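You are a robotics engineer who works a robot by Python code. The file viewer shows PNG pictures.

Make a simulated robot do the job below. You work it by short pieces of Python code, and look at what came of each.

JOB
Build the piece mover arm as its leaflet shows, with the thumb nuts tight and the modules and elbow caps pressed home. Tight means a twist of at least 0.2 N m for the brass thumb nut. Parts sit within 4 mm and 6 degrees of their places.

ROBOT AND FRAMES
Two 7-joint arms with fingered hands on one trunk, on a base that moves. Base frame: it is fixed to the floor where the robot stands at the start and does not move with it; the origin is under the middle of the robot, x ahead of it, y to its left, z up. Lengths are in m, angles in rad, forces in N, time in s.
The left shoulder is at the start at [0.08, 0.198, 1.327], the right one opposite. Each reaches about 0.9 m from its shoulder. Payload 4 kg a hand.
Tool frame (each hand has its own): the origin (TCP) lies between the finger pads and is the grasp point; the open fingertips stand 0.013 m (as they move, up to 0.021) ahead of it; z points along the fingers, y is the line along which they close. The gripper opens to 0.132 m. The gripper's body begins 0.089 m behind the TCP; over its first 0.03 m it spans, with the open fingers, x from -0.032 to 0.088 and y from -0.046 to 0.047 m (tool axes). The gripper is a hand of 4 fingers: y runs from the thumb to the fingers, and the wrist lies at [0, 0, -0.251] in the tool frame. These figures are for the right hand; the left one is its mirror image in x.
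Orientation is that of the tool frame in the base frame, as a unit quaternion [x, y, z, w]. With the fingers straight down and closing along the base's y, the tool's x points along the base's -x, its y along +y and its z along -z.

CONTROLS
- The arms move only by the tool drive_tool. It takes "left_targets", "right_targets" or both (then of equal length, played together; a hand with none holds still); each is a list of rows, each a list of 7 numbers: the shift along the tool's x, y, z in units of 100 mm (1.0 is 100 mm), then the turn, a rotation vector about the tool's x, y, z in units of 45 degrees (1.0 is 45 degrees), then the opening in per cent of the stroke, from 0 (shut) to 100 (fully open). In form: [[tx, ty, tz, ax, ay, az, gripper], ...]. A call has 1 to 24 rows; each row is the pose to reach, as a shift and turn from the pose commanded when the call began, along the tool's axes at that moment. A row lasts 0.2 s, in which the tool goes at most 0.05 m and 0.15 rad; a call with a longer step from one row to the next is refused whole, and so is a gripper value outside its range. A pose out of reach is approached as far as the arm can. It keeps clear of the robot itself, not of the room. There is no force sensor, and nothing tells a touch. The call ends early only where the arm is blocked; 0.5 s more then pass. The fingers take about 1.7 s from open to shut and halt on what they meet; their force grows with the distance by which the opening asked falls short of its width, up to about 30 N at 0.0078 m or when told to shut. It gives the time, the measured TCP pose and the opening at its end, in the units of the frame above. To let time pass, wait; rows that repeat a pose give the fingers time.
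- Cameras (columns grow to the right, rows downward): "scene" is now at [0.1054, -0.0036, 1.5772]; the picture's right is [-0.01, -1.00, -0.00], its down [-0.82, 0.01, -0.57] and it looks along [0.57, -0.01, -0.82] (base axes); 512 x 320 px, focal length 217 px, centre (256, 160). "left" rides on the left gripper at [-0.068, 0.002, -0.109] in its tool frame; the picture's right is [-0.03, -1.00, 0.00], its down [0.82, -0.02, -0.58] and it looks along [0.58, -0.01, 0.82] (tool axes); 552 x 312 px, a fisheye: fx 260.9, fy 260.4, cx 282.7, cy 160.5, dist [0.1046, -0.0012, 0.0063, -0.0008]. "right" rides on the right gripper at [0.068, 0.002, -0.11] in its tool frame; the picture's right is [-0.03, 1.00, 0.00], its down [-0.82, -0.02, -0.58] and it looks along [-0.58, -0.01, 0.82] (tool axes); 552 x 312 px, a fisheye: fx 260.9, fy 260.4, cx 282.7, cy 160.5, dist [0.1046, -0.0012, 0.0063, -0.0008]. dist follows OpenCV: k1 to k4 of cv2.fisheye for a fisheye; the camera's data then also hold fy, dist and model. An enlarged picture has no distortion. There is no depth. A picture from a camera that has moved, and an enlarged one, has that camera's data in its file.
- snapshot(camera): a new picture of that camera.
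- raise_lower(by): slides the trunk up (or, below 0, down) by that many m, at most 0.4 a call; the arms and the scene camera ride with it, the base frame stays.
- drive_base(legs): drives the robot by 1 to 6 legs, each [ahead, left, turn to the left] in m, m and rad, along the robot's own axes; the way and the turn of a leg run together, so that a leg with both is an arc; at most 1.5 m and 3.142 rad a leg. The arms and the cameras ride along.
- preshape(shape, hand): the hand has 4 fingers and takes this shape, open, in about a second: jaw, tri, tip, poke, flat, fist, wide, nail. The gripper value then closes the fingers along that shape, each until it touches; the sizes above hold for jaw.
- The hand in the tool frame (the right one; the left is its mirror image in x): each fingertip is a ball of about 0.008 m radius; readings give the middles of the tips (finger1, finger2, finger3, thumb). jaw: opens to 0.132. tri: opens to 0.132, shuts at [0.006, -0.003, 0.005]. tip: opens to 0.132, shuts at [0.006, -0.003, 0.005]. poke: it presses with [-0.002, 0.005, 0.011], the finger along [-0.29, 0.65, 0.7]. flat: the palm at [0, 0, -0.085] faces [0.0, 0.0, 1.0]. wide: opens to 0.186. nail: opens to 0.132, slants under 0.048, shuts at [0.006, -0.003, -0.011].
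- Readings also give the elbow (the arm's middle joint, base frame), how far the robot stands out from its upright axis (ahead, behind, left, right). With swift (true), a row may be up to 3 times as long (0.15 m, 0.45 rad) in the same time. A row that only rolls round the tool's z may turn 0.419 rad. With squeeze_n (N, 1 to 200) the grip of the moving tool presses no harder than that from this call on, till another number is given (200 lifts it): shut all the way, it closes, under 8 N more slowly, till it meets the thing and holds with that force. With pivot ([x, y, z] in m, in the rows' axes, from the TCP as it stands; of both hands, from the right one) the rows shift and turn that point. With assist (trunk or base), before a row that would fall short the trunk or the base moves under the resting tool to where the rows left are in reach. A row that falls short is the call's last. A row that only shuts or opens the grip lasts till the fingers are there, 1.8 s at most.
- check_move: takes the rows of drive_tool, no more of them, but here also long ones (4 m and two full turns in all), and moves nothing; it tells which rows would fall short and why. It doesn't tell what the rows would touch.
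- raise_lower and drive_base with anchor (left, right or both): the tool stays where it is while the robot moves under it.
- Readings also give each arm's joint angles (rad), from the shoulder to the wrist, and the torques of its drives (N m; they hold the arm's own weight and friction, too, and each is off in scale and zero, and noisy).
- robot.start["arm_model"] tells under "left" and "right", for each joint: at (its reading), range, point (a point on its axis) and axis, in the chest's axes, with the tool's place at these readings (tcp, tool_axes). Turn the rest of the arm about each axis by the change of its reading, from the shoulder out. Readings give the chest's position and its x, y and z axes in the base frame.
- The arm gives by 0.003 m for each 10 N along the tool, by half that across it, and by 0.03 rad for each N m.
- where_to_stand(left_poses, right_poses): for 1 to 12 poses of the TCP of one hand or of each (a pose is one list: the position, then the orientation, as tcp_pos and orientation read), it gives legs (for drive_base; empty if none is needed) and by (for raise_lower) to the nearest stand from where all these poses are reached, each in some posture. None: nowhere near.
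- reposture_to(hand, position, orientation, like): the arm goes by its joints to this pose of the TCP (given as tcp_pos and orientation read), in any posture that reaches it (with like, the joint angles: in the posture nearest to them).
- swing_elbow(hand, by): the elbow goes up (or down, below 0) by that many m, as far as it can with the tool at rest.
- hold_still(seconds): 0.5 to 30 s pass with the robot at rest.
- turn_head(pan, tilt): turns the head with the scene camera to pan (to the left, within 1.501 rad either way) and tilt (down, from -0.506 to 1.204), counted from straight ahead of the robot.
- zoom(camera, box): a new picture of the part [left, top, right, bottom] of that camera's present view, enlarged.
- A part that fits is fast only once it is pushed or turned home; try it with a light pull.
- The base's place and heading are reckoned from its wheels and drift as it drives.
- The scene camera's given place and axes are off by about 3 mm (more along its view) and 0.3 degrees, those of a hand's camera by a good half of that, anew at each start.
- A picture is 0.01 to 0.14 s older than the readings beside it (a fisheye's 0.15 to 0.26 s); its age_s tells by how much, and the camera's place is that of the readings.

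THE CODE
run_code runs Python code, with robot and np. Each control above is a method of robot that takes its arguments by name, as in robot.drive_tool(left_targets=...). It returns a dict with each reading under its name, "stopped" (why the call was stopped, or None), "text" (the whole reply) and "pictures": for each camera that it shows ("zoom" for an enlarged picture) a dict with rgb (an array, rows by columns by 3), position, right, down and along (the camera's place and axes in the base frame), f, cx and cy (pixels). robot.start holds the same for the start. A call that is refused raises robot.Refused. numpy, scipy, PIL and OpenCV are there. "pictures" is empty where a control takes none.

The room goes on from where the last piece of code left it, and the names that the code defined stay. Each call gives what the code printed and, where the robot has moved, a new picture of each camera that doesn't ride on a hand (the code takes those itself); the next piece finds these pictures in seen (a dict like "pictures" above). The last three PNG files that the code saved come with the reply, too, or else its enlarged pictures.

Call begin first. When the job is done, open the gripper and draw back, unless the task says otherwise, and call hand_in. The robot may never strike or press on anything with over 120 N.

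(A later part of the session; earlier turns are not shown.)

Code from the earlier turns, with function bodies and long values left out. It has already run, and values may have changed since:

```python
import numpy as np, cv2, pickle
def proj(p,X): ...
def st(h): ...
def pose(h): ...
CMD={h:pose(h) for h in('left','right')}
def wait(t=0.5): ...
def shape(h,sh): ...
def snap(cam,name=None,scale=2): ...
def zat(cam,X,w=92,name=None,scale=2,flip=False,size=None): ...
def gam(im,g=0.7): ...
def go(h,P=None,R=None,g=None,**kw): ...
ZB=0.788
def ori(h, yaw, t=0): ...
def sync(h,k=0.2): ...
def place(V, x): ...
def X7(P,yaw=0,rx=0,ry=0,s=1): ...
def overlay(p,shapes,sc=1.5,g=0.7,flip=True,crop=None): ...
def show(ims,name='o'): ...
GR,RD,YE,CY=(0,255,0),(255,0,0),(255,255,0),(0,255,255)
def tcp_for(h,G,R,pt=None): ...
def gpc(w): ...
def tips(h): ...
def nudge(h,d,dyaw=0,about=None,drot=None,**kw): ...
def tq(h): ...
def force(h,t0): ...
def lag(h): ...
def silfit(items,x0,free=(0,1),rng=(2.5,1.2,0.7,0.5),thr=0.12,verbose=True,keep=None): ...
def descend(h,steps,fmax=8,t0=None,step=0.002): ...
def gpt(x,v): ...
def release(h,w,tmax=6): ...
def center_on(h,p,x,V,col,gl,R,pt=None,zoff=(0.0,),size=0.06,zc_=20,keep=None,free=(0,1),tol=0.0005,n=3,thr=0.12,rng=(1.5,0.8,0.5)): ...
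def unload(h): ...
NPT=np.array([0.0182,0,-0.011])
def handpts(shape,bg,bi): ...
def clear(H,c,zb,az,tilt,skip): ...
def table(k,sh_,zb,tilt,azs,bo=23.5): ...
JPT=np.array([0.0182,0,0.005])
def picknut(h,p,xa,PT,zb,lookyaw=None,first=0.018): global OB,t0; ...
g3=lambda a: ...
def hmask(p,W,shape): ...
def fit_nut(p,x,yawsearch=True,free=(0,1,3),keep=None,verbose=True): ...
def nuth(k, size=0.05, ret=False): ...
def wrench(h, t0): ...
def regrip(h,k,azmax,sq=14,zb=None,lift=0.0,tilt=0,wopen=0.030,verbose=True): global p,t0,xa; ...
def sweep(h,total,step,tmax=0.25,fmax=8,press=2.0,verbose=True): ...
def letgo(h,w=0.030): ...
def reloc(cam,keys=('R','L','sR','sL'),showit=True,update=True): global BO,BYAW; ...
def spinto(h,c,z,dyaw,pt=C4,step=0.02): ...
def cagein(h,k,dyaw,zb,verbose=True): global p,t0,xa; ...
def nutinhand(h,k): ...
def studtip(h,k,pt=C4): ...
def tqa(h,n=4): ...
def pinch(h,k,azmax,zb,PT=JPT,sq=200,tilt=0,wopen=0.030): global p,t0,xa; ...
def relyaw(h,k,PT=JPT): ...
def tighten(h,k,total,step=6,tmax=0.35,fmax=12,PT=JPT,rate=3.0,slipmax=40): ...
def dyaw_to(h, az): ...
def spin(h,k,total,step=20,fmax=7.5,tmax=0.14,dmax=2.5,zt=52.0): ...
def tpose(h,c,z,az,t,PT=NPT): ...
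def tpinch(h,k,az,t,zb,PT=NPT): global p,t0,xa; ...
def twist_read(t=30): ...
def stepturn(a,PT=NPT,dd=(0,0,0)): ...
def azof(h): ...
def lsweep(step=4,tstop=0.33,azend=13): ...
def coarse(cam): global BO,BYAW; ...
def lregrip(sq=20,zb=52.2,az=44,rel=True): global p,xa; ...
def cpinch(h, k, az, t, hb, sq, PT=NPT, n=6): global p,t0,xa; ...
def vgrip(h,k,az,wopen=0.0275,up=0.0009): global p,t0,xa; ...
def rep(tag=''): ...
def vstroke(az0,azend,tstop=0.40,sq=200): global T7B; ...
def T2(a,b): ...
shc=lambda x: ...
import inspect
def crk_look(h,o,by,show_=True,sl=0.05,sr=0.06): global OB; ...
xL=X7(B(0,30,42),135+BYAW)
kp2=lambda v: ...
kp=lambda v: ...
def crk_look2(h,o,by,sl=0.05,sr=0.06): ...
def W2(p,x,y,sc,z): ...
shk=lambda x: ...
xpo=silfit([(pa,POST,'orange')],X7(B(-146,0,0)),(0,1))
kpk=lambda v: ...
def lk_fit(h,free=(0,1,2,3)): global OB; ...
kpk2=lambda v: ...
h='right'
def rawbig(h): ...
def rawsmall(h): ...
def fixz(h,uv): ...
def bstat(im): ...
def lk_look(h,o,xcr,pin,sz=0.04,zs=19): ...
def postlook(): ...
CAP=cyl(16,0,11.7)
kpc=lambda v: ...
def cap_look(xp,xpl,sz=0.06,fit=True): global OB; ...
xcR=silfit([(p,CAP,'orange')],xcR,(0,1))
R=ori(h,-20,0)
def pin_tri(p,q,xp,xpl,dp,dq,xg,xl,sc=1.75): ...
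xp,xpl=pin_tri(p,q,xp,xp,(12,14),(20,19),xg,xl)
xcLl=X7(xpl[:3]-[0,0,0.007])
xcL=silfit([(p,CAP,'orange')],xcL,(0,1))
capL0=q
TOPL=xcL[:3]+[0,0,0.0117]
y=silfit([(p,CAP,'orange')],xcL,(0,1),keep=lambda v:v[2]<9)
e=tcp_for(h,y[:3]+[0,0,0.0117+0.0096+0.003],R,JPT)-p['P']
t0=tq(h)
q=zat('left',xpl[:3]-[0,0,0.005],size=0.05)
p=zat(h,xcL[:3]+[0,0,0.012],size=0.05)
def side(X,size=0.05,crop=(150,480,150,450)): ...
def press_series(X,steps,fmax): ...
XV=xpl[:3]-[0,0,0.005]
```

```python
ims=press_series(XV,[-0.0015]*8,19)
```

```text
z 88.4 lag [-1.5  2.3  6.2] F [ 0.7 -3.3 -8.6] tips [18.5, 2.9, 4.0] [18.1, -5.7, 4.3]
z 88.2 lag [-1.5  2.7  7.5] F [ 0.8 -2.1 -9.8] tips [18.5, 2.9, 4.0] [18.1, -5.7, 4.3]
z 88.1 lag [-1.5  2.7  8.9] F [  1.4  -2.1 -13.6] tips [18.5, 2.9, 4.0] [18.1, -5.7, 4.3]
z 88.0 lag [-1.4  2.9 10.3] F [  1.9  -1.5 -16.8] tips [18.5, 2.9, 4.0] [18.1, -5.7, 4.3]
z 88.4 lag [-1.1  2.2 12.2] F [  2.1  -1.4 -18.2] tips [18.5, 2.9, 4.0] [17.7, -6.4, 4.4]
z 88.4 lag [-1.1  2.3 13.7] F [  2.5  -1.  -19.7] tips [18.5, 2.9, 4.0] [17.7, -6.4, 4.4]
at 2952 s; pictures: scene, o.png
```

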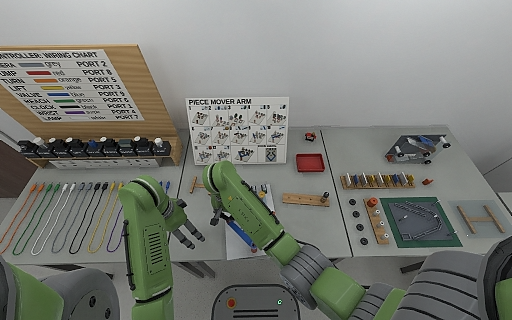

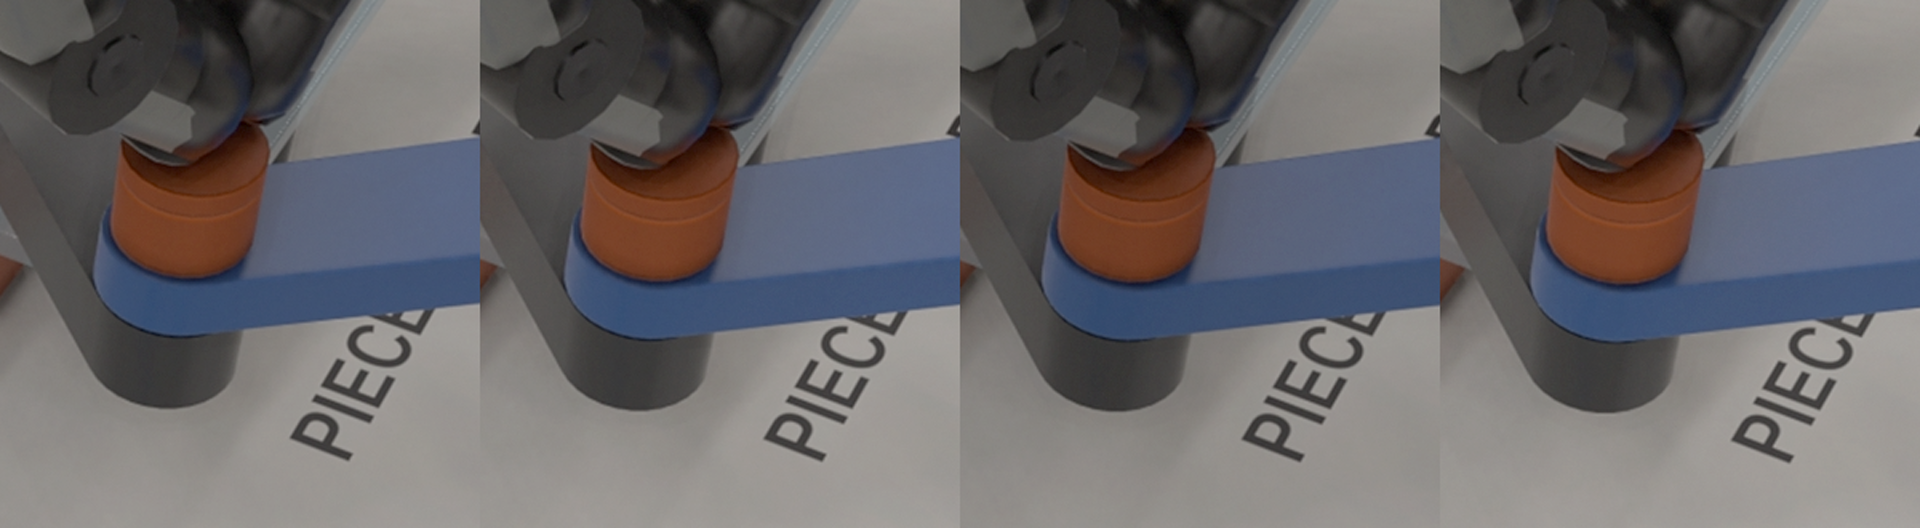

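```python
ims=press_series(XV,[-0.0015]*3,25); wait(0.6)
unload(h); nudge(h,[0,0,0.015],step=0.005); wait(0.6)
q=zat('left',XV,size=0.05); p=zat(h,xcL[:3]+[0,0,0.012],size=0.05)
show([overlay(capL0,[],1.75),overlay(q,[],1.75)],'o2')
```

```text
z 88.2 lag [-1.   2.6 15. ] F [  3.1  -0.1 -23.3] tips [18.5, 2.9, 4.0] [17.7, -6.4, 4.4]
z 87.4 lag [-1.   2.  15.7] F [  3.3   0.1 -24.2] tips [18.5, 2.9, 4.0] [17.7, -6.4, 4.4]
z 87.3 lag [-0.9  1.8 17.1] F [  4.1  -0.9 -27.5] tips [18.5, 2.9, 4.0] [17.7, -6.4, 4.4]
at 2958 s; pictures: scene, o.png, o2.png
```

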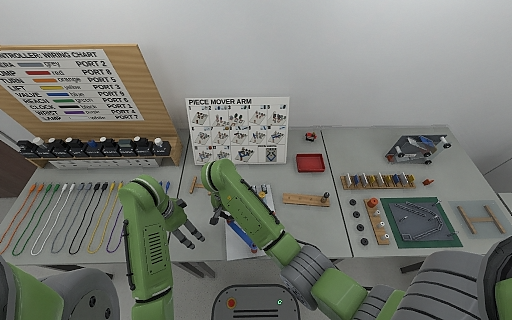

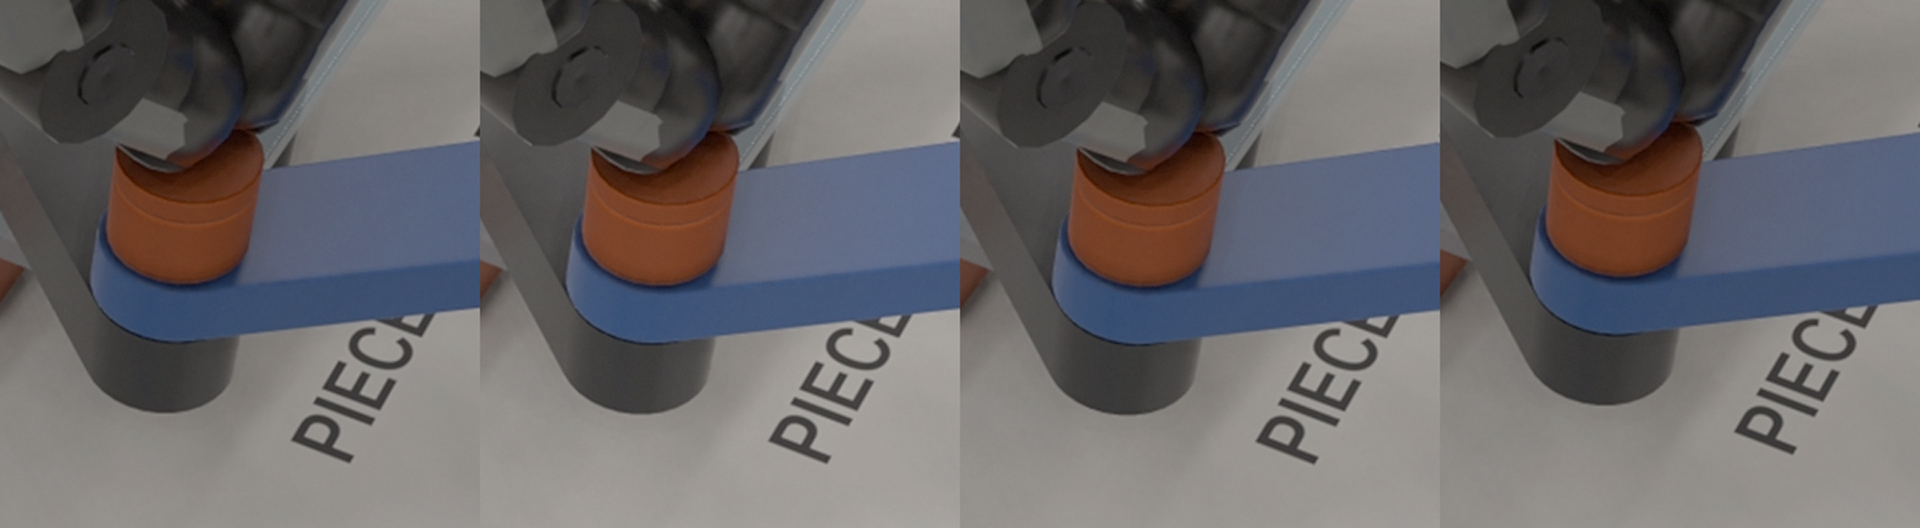

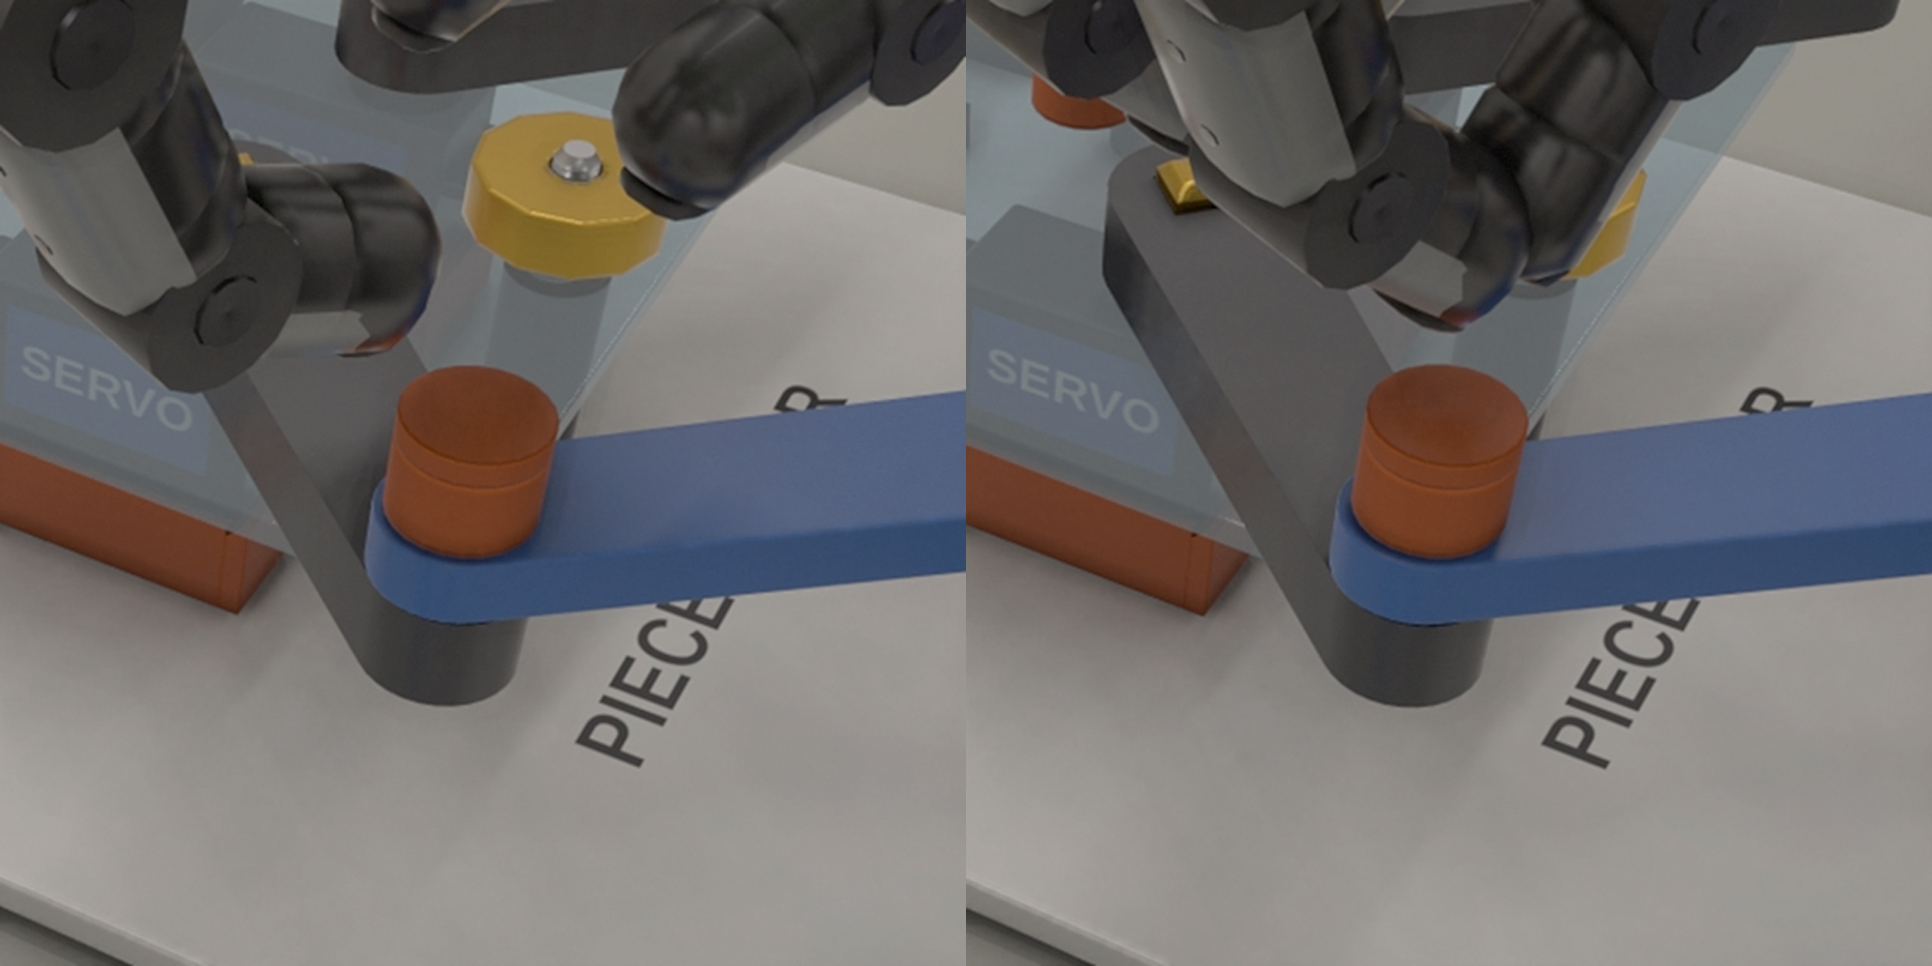

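```python
go(h,[CMD[h][0][0],CMD[h][0][1],0.91],step=0.012)
shape(h,'nail'); go(h,g=gpc(0.028)); wait(2.0); print(tips(h))
go(h,tcp_for(h,xcL[:3]+[0,0,0.0092+0.015],R,NPT),R,step=0.008); wait(0.6)
p=zat(h,xcL[:3]+[0,0,0.006],size=0.05); xcL=silfit([(p,CAP,'orange')],xcL,(0,1))
p,xcL=center_on(h,p,xcL,CAP,'orange',[0,0,9.2],R,pt=NPT,zoff=(0.004,),size=0.05,zc_=6,keep=None,tol=0.0005,n=3)
q=zat('left',XV,size=0.05)
show([overlay(p,[(place(CAP,xcL),GR)],1.75),overlay(q,[],1.75)],'o')
```

```text
[[18.2, 22.2, -10.9], [-18.2, 21.3, -10.8], [-18.0, -22.1, -11.7], [17.9, -21.9, -10.9]]
fit [436.   92.3 848.3] ang [0. 0. 0.] s 1.000 d [ 1.2 -0.1  0. ] n 60/60 med 0.03
err [ 0.  -0.1 -4.1] [435.8  92.6 848.3]
err [ 0.   0.  -0.8] [436.   92.7 848.3]
at 2969 s; pictures: scene, o.png
```

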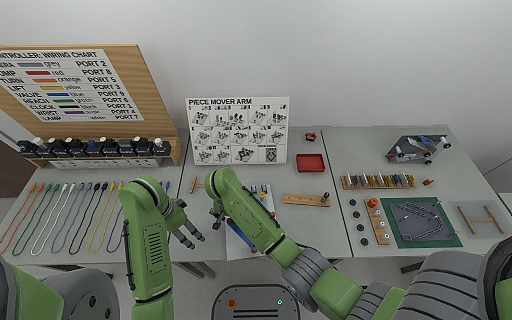

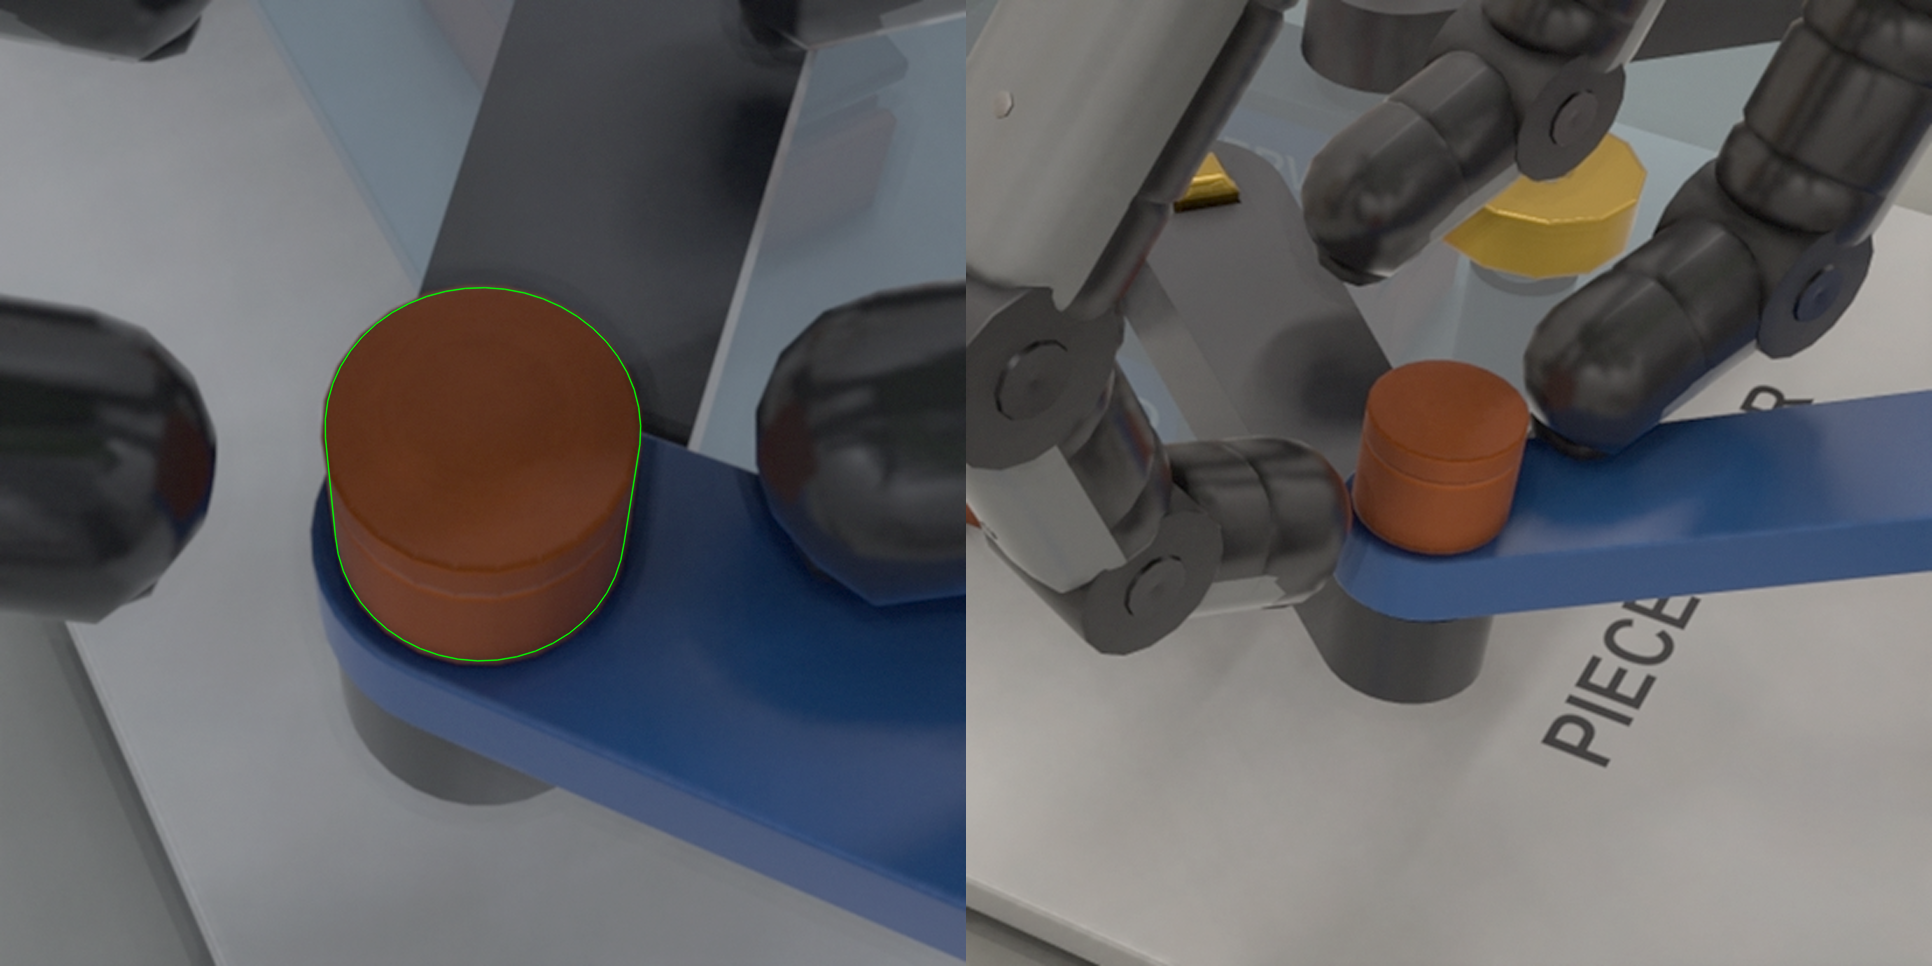

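```python
def fixside(X):
    global FB
    q=snap('left'); u,v=np.round(proj(q,X)).astype(int); FB=[int(u-46),int(v-46),int(u+46),int(v+46)]
def fs(crop=(150,480,130,430)):
    im=np.asarray(robot.zoom(camera='left',box=FB)['pictures']['zoom']['rgb']); return gam(im,0.7)[::-1,::-1][crop[0]:crop[1],crop[2]:crop[3]]
fixside(XV); ims=[fs()]
go(h,g=0,squeeze_n=8); wait(1.5); t0=tq(h); print(tips(h)); ims.append(fs())
for i in range(2):
    nudge(h,[0,0,0.0016],step=0.002); wait(0.6); print('z %.1f'%((pose(h)[0][2]-ZB)*1000),force(h,t0).round(1),tips(h)); ims.append(fs())
show(cv2.resize(np.hstack(ims),None,fx=1.6,fy=1.6,interpolation=cv2.INTER_CUBIC),'o')
```

```text
[[17.7, 12.2, -10.5], [-18.4, 7.0, -12.4], [-18.5, -6.3, -12.3], [17.8, -14.1, -11.2]]
z 61.8 [ 0.5 -0.1 -0. ] [[16.9, 12.4, -9.7], [-18.6, 5.5, -11.1], [-17.9, -5.8, -11.4], [18.7, -13.1, -9.7]]
z 62.0 [0.4 0.2 0.2] [[16.9, 12.4, -9.7], [-18.6, 5.5, -11.1], [-17.9, -5.8, -11.4], [18.7, -13.1, -9.7]]
at 2974 s; pictures: scene, o.png
```

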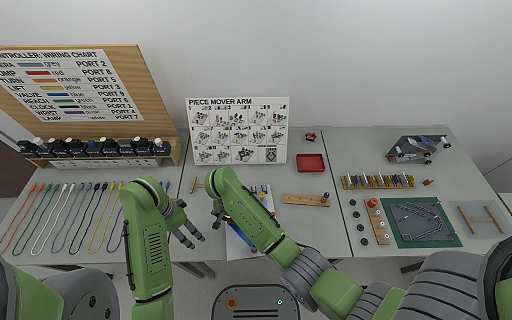

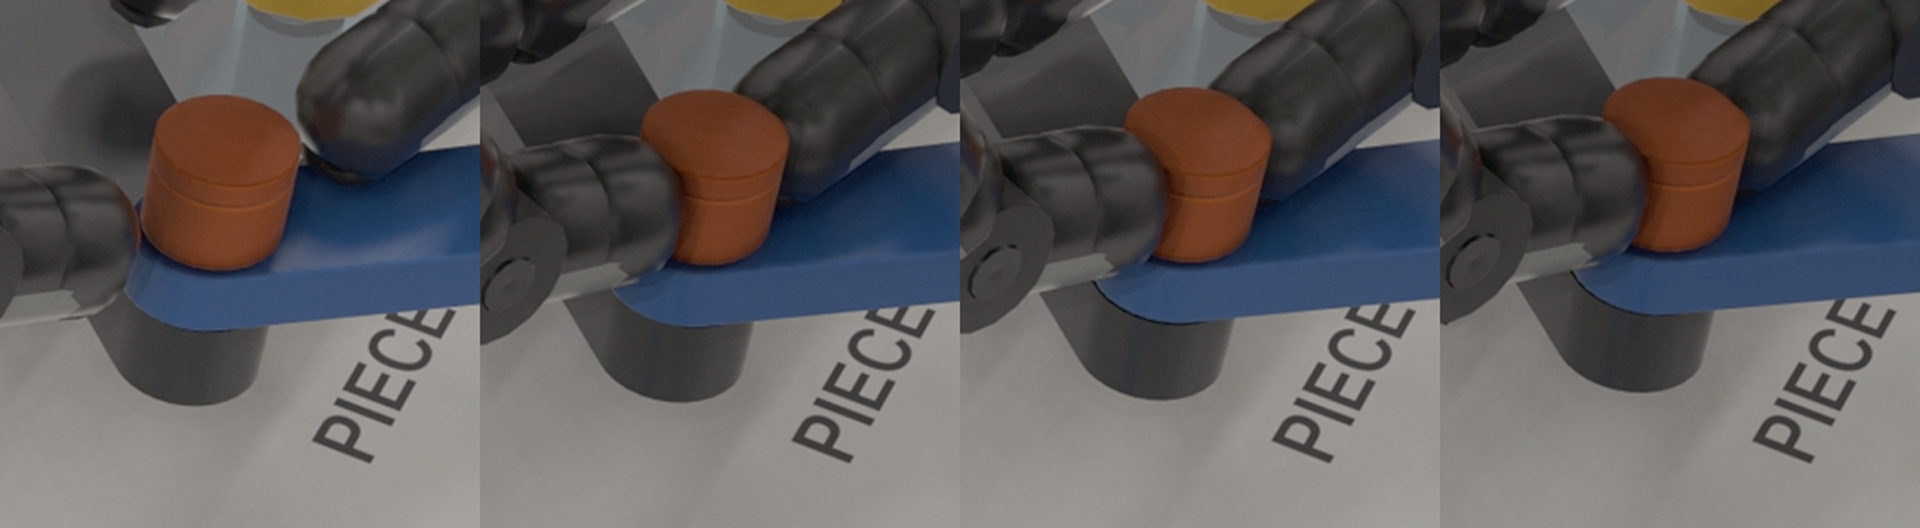

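```python
ims=ims[-1:]
for i in range(3):
    nudge(h,[0,0,0.0012],step=0.002); wait(0.6); F=force(h,t0); print('z %.1f'%((pose(h)[0][2]-ZB)*1000),F.round(1),lag(h).round(1),tips(h)); ims.append(fs())
    if F[2]>1.5: break
show(cv2.resize(np.hstack(ims),None,fx=1.6,fy=1.6,interpolation=cv2.INTER_CUBIC),'o')
```

```text
z 63.0 [-0.3  1.1  0.3] [-0.7 -1.6 -0.5] [[16.9, 12.4, -9.7], [-18.6, 5.5, -11.1], [-17.9, -5.8, -11.4], [18.7, -13.1, -9.7]]
z 63.6 [-0.4  0.8  0.2] [-1.5  0.2 -1.1] [[16.9, 12.4, -9.7], [-18.6, 5.5, -11.1], [-17.9, -5.8, -11.4], [18.7, -13.1, -9.7]]
z 65.4 [-0.3  0.3  0.7] [-2.2 -0.8 -0.5] [[16.9, 12.4, -9.7], [-18.6, 5.5, -11.1], [-17.9, -5.8, -11.4], [18.7, -13.1, -9.7]]
at 2977 s; pictures: scene, o.png
```

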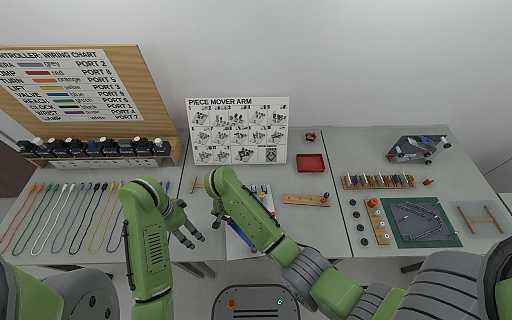

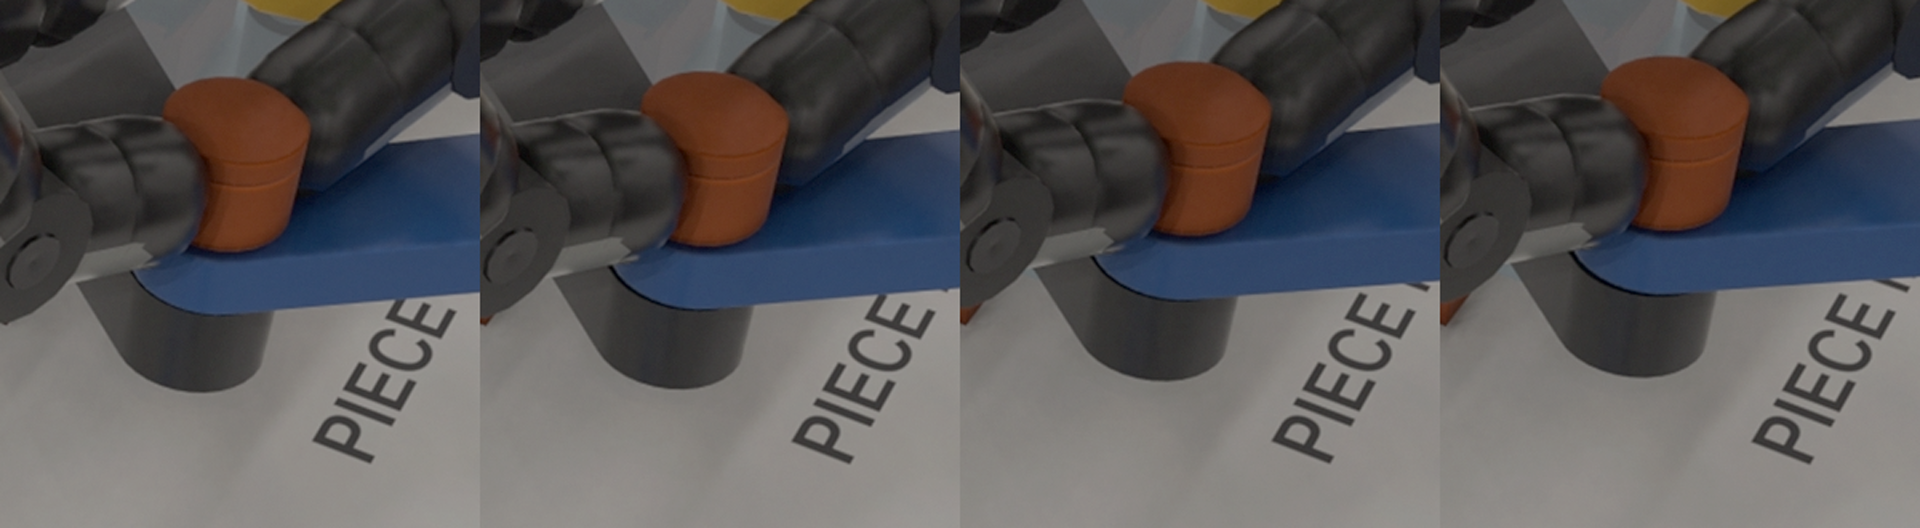

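```python
descend(h,[-0.002,-0.002,-0.0015,-0.0013],fmax=1.5,t0=t0); ims=[fs()]
release(h,0.027); ims.append(fs())
nudge(h,[0,0,0.012],step=0.004); nudge(h,[0,0,0.03],step=0.01); wait(0.6); ims.append(fs())
show(cv2.resize(np.hstack(ims),None,fx=1.6,fy=1.6,interpolation=cv2.INTER_CUBIC),'o')
q=zat('left',gpt(xL,[30,0,10]),size=0.11); d=zat('scene',xpo[:3]+[0,0,0.065],size=0.06)
show([overlay(q,[],1.5),cv2.resize(overlay(d,[],4,flip=False)[:,384:1664][295:985,295:985],(828,828))],'o2')
```

```text
z 62.1 lag [-1.2 -0.5 -1.8] F [ 0.1 -1.3  1.2]
z 61.7 lag [-0.7 -0.7 -0.2] F [ 0.8 -0.9  0.4]
z 59.2 lag [-1.1  0.2 -1.2] F [ 0.5  0.4 -0.7]
z 59.2 lag [-1.7 -0.5  0.1] F [ 0.6 -1.2 -1.5]
released after 0 [[17.5, 22.5, -11.2], [-17.9, 21.1, -10.5], [-18.5, -21.4, -11.1], [17.8, -23.1, -10.9]]
at 2987 s; pictures: scene, o.png, o2.png
```

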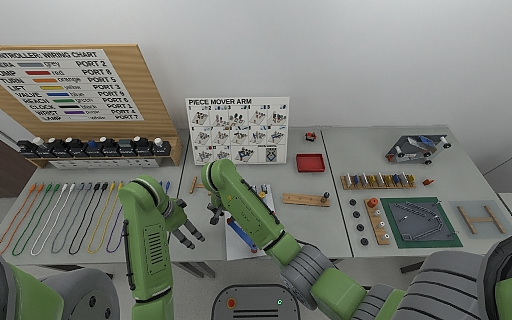

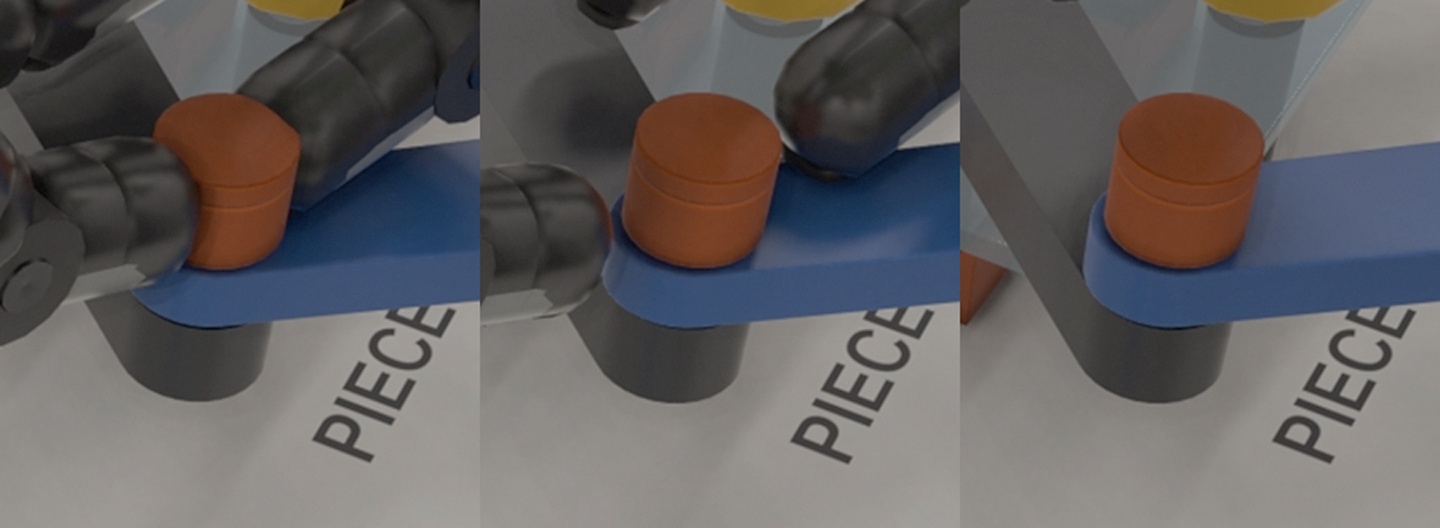

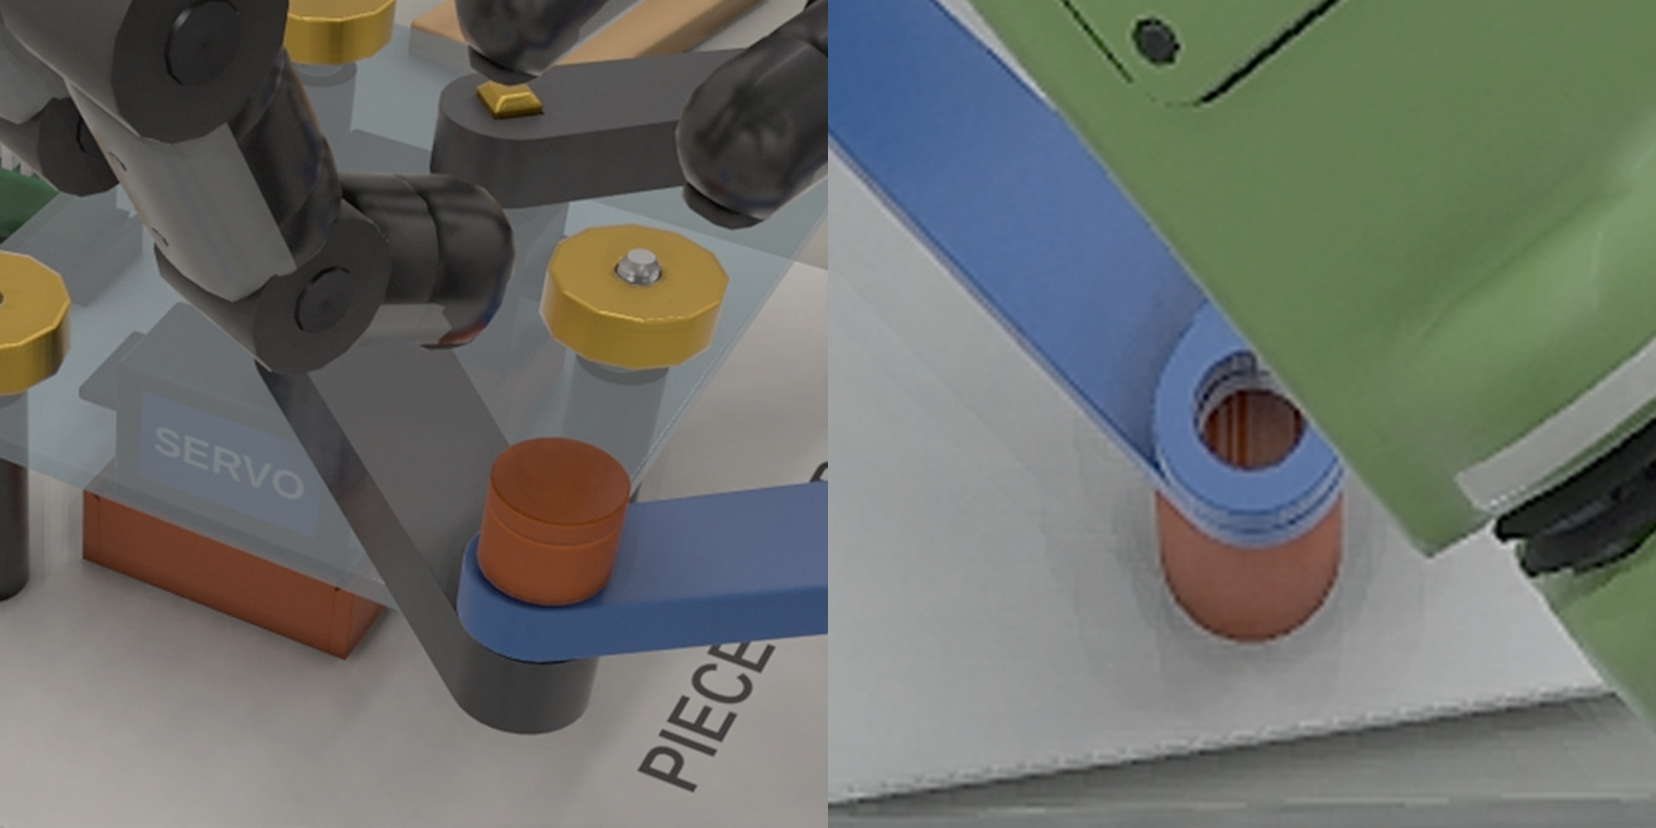

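```python
go(h,[CMD[h][0][0],CMD[h][0][1],0.925],step=0.012); R=ori(h,-25,0)
go(h,[0.47,-0.073,0.925],R,step=0.02); wait(); sync(h,0.4)
shape(h,'jaw'); go(h,g=0,squeeze_n=30); wait(2.0); print(tips(h))
go('left',[0.385,0.095,0.93],ori('left',-72,8),step=0.015); st('left')
go(h,tcp_for(h,xcR[:3]+[0,0,0.0117+0.0096+0.014],R,JPT),R,step=0.008); wait(0.6)
p=zat(h,xcR[:3]+[0,0,0.012],size=0.06); y=silfit([(p,CAP,'orange')],xcR,(0,1),keep=lambda v:v[2]<9)
e=tcp_for(h,y[:3]+[0,0,0.0117+0.0096+0.005],R,JPT)-p['P']; print(e*1000)
nudge(h,e,step=0.004); wait(0.6); t0=tq(h)
XV=xcR[:3]+[-0.001,-0.002,0.003]
q=zat('left',XV,size=0.05); p=zat(h,xcR[:3]+[0,0,0.012],size=0.05)
show([overlay(p,[(place(CAP,y),GR)],1.75),overlay(q,[],1.75)],'o')
```

```text
[[18.0, 4.0, 3.5], [-17.7, 4.5, 4.4], [-17.6, -5.2, 4.5], [17.9, -4.9, 4.4]]
left t=3002.1 [0.3847 0.0956 0.9306] z [ 0.041  -0.1374 -0.9897] yaw 108.1 w 0.1317 q [-0.295 -0.63   0.749  1.936  2.215  2.592 -0.391]
fit [453.4 -65.8 857. ] ang [0. 0. 0.] s 1.000 d [ 0.  -0.2  0. ] n 30/30 med 0.03
[-0.7374 -0.107  -9.0846]
at 3005 s; pictures: scene, o.png
```

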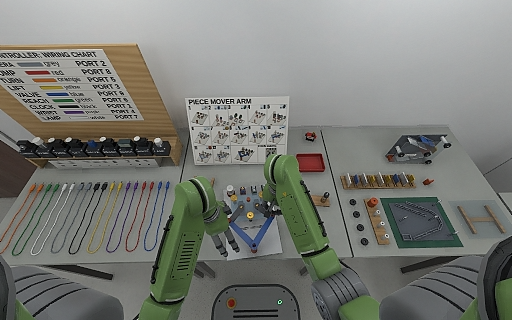

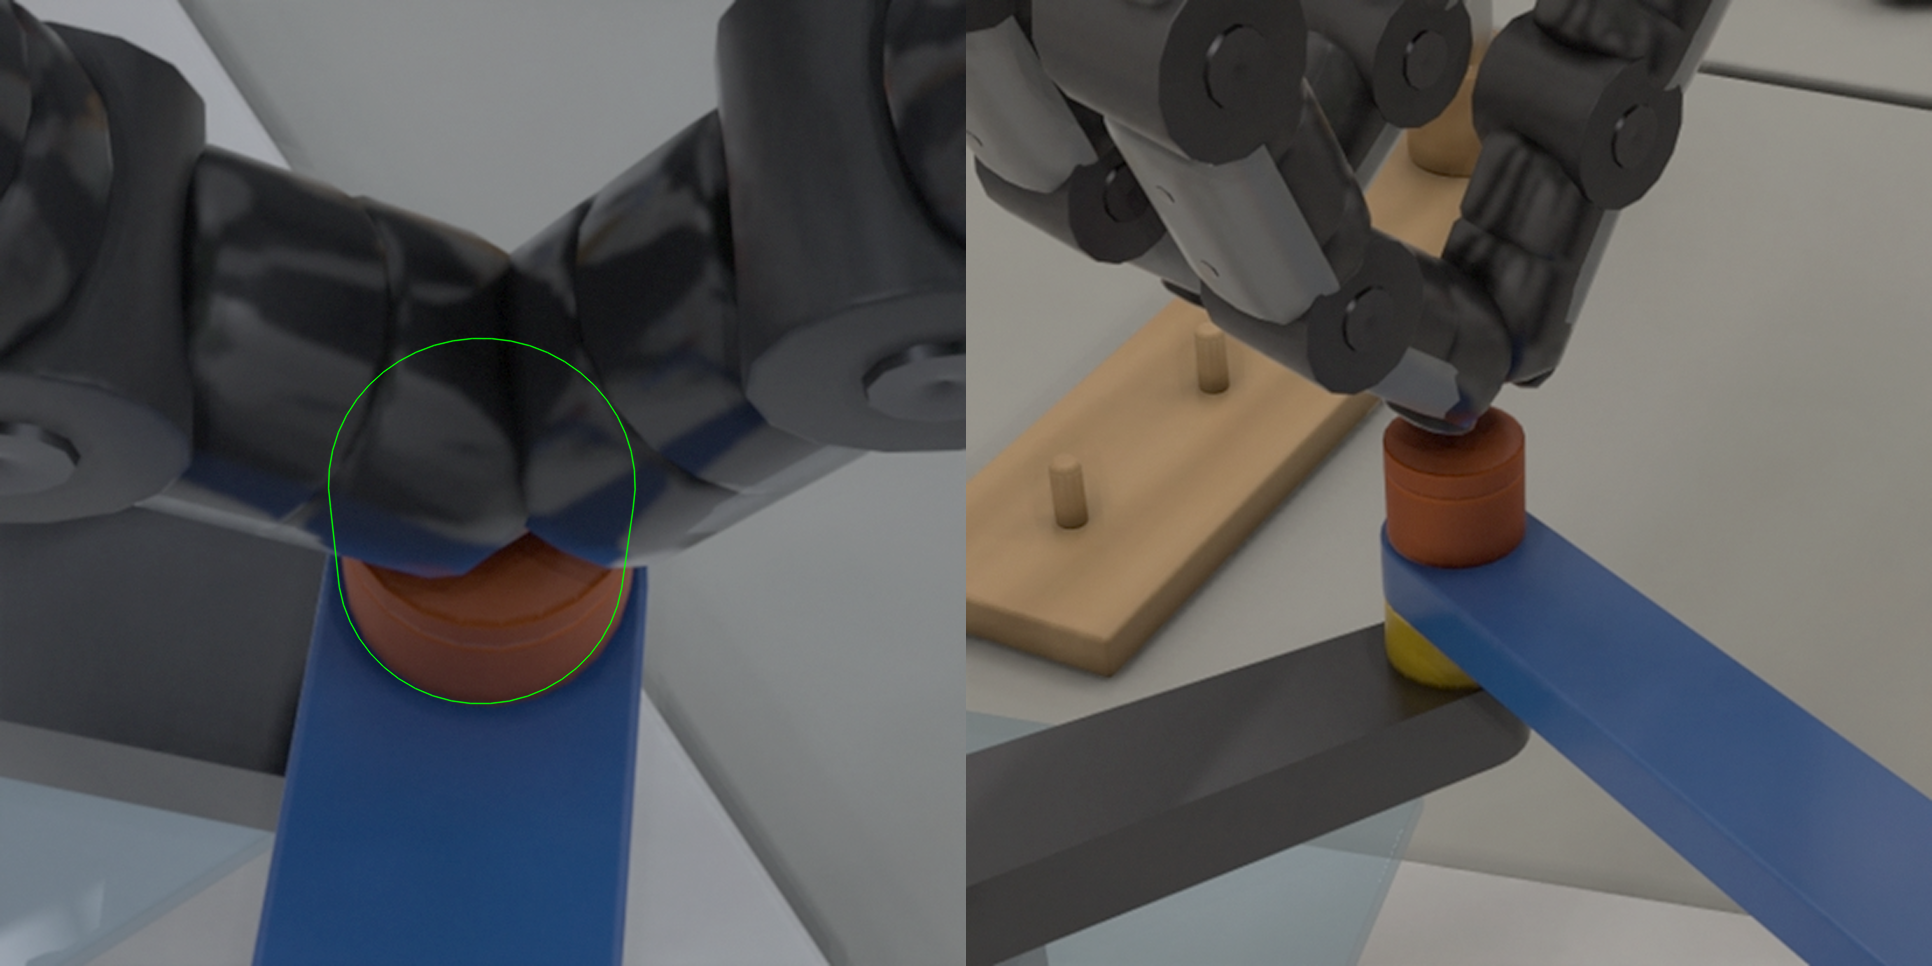

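```python
nudge(h,[0.0004,0.0009,0]); wait()
fixside(XV)
def side(X): return fs((130,460,130,430))
ims=press_series(XV,[-0.002,-0.001,-0.001,-0.001]+[-0.0015]*14,24)
```

```text
z 99.0 lag [-0.4 -1.5  0.8] F [-0.   0.   0.2] tips [18.0, 4.0, 3.5] [17.9, -4.9, 4.4]
z 98.5 lag [-0.5 -1.4  1.3] F [-0.1  0.  -0.7] tips [18.0, 4.0, 3.5] [17.9, -4.9, 4.4]
z 97.6 lag [ 0.3 -0.6  1.4] F [-0.1  0.4 -2.8] tips [18.0, 4.0, 3.5] [17.9, -4.9, 4.4]
z 96.8 lag [0.2 0.3 1.6] F [-0.1  0.2 -4.1] tips [18.0, 4.0, 3.5] [17.9, -4.9, 4.4]
z 96.6 lag [0.5 0.6 2.9] F [ 0.6  0.6 -6.2] tips [18.5, 2.8, 4.2] [18.1, -6.2, 5.0]
z 96.4 lag [ 0.3 -0.9  4.2] F [ 1.3  1.2 -8.1] tips [18.5, 2.8, 4.2] [17.9, -7.8, 5.1]
z 96.4 lag [ 1.8 -0.8  5.7] F [ 1.4  0.1 -8.8] tips [18.2, 1.8, 3.3] [17.9, -7.8, 5.1]
z 96.0 lag [ 1.6 -1.   6.8] F [  0.4   0.3 -10.1] tips [18.4, 3.0, 2.9] [18.7, -8.2, 4.3]
z 95.9 lag [ 1.6 -0.7  8.2] F [  1.2   2.6 -13. ] tips [17.3, 2.2, 3.0] [18.7, -8.2, 4.3]
z 94.7 lag [1.  0.7 8.5] F [  1.7   4.  -16.5] tips [17.3, 2.2, 3.0] [18.7, -8.2, 4.3]
z 94.5 lag [1.  0.6 9.8] F [  1.3   3.5 -17.6] tips [18.4, 2.4, 3.1] [18.7, -8.2, 4.3]
z 94.4 lag [ 0.9  0.4 11.2] F [  0.7   2.8 -19.3] tips [17.9, 2.8, 2.5] [18.7, -8.2, 4.3]
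z 94.2 lag [ 1.   0.3 12.5] F [  2.5   3.3 -22.9] tips [17.4, 2.2, 2.5] [18.7, -8.2, 4.3]
z 94.9 lag [ 1.4  0.  14.7] F [  2.8   3.8 -24.8] tips [17.4, 2.2, 2.5] [18.2, -8.7, 6.0]
at 3021 s; pictures: scene, o.png
```

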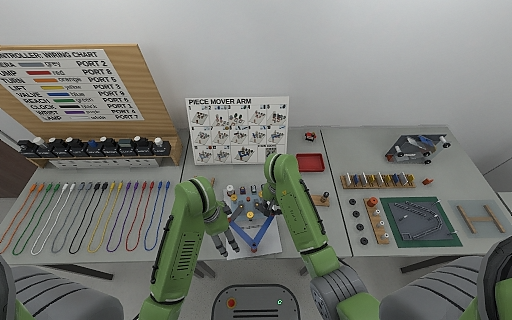

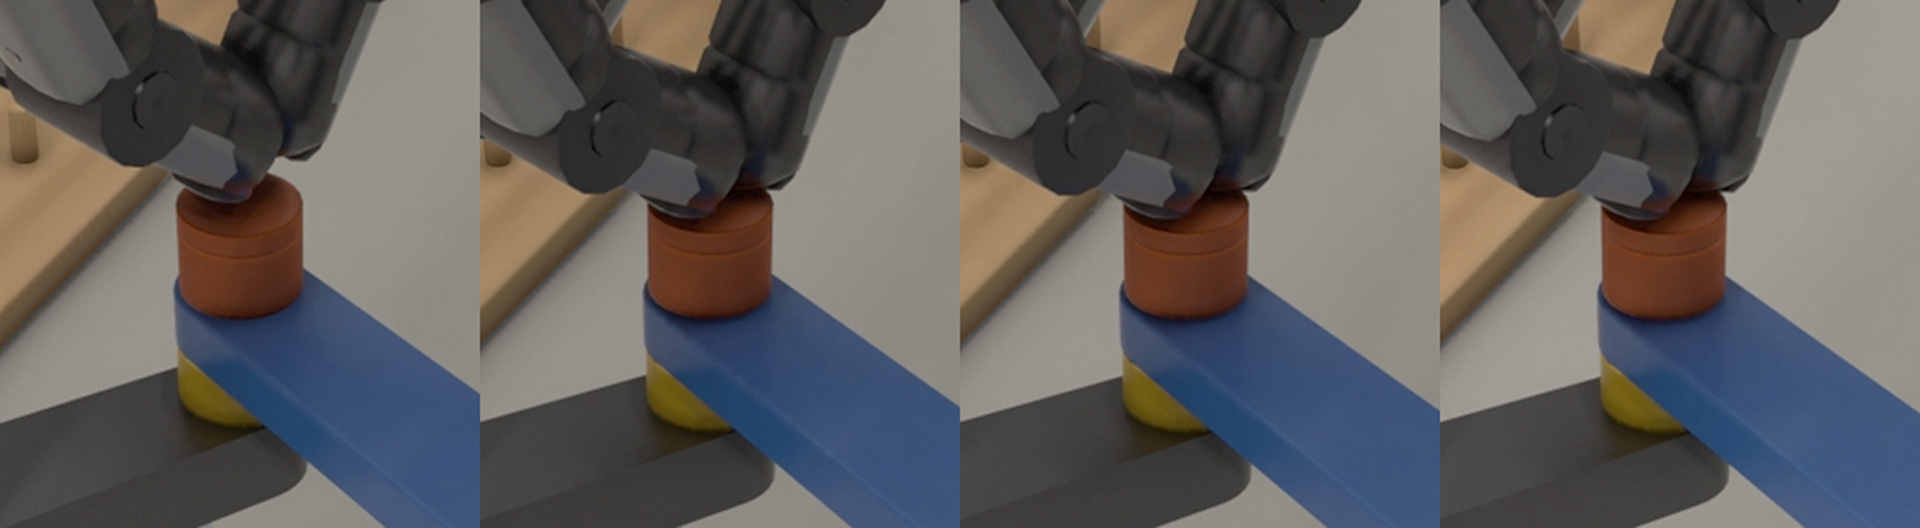

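```python
wait(0.6); unload(h); nudge(h,[0,0,0.015],step=0.005); wait(0.6); ims=[fs((130,460,130,430))]
go(h,[CMD[h][0][0],CMD[h][0][1],0.915],step=0.012)
shape(h,'nail'); go(h,g=gpc(0.028)); wait(2.0); print(tips(h))
go(h,tcp_for(h,xcR[:3]+[0,0,0.0088+0.015],R,NPT),R,step=0.008); wait(0.6)
p=zat(h,xcR[:3]+[0,0,0.006],size=0.05); xcR=silfit([(p,CAP,'orange')],xcR,(0,1))
p,xcR=center_on(h,p,xcR,CAP,'orange',[0,0,8.8],R,pt=NPT,zoff=(0.004,),size=0.05,zc_=6,keep=None,tol=0.0005,n=3)
q=zat('left',XV,size=0.05)
show([overlay(p,[(place(CAP,xcR),GR)],1.75),overlay(q,[],1.75)],'o'); show(postlook(),'o2')
```

```text
[[17.8, 22.5, -10.7], [-18.0, 21.8, -10.6], [-17.7, -22.0, -11.1], [18.6, -21.4, -11.3]]
fit [453.4 -66.2 857. ] ang [0. 0. 0.] s 1.000 d [ 0.  -0.6  0. ] n 49/60 med 0.12
err [-1.1 -0.2 -4.2] [452.8 -66.3 857. ]
err [ 0.  -0.2 -1.5] [452.9 -66.2 857. ]
err [ 0.5 -0.4 -1. ] [453.5 -66.6 857. ]
at 3037 s; pictures: scene, o.png, o2.png
```

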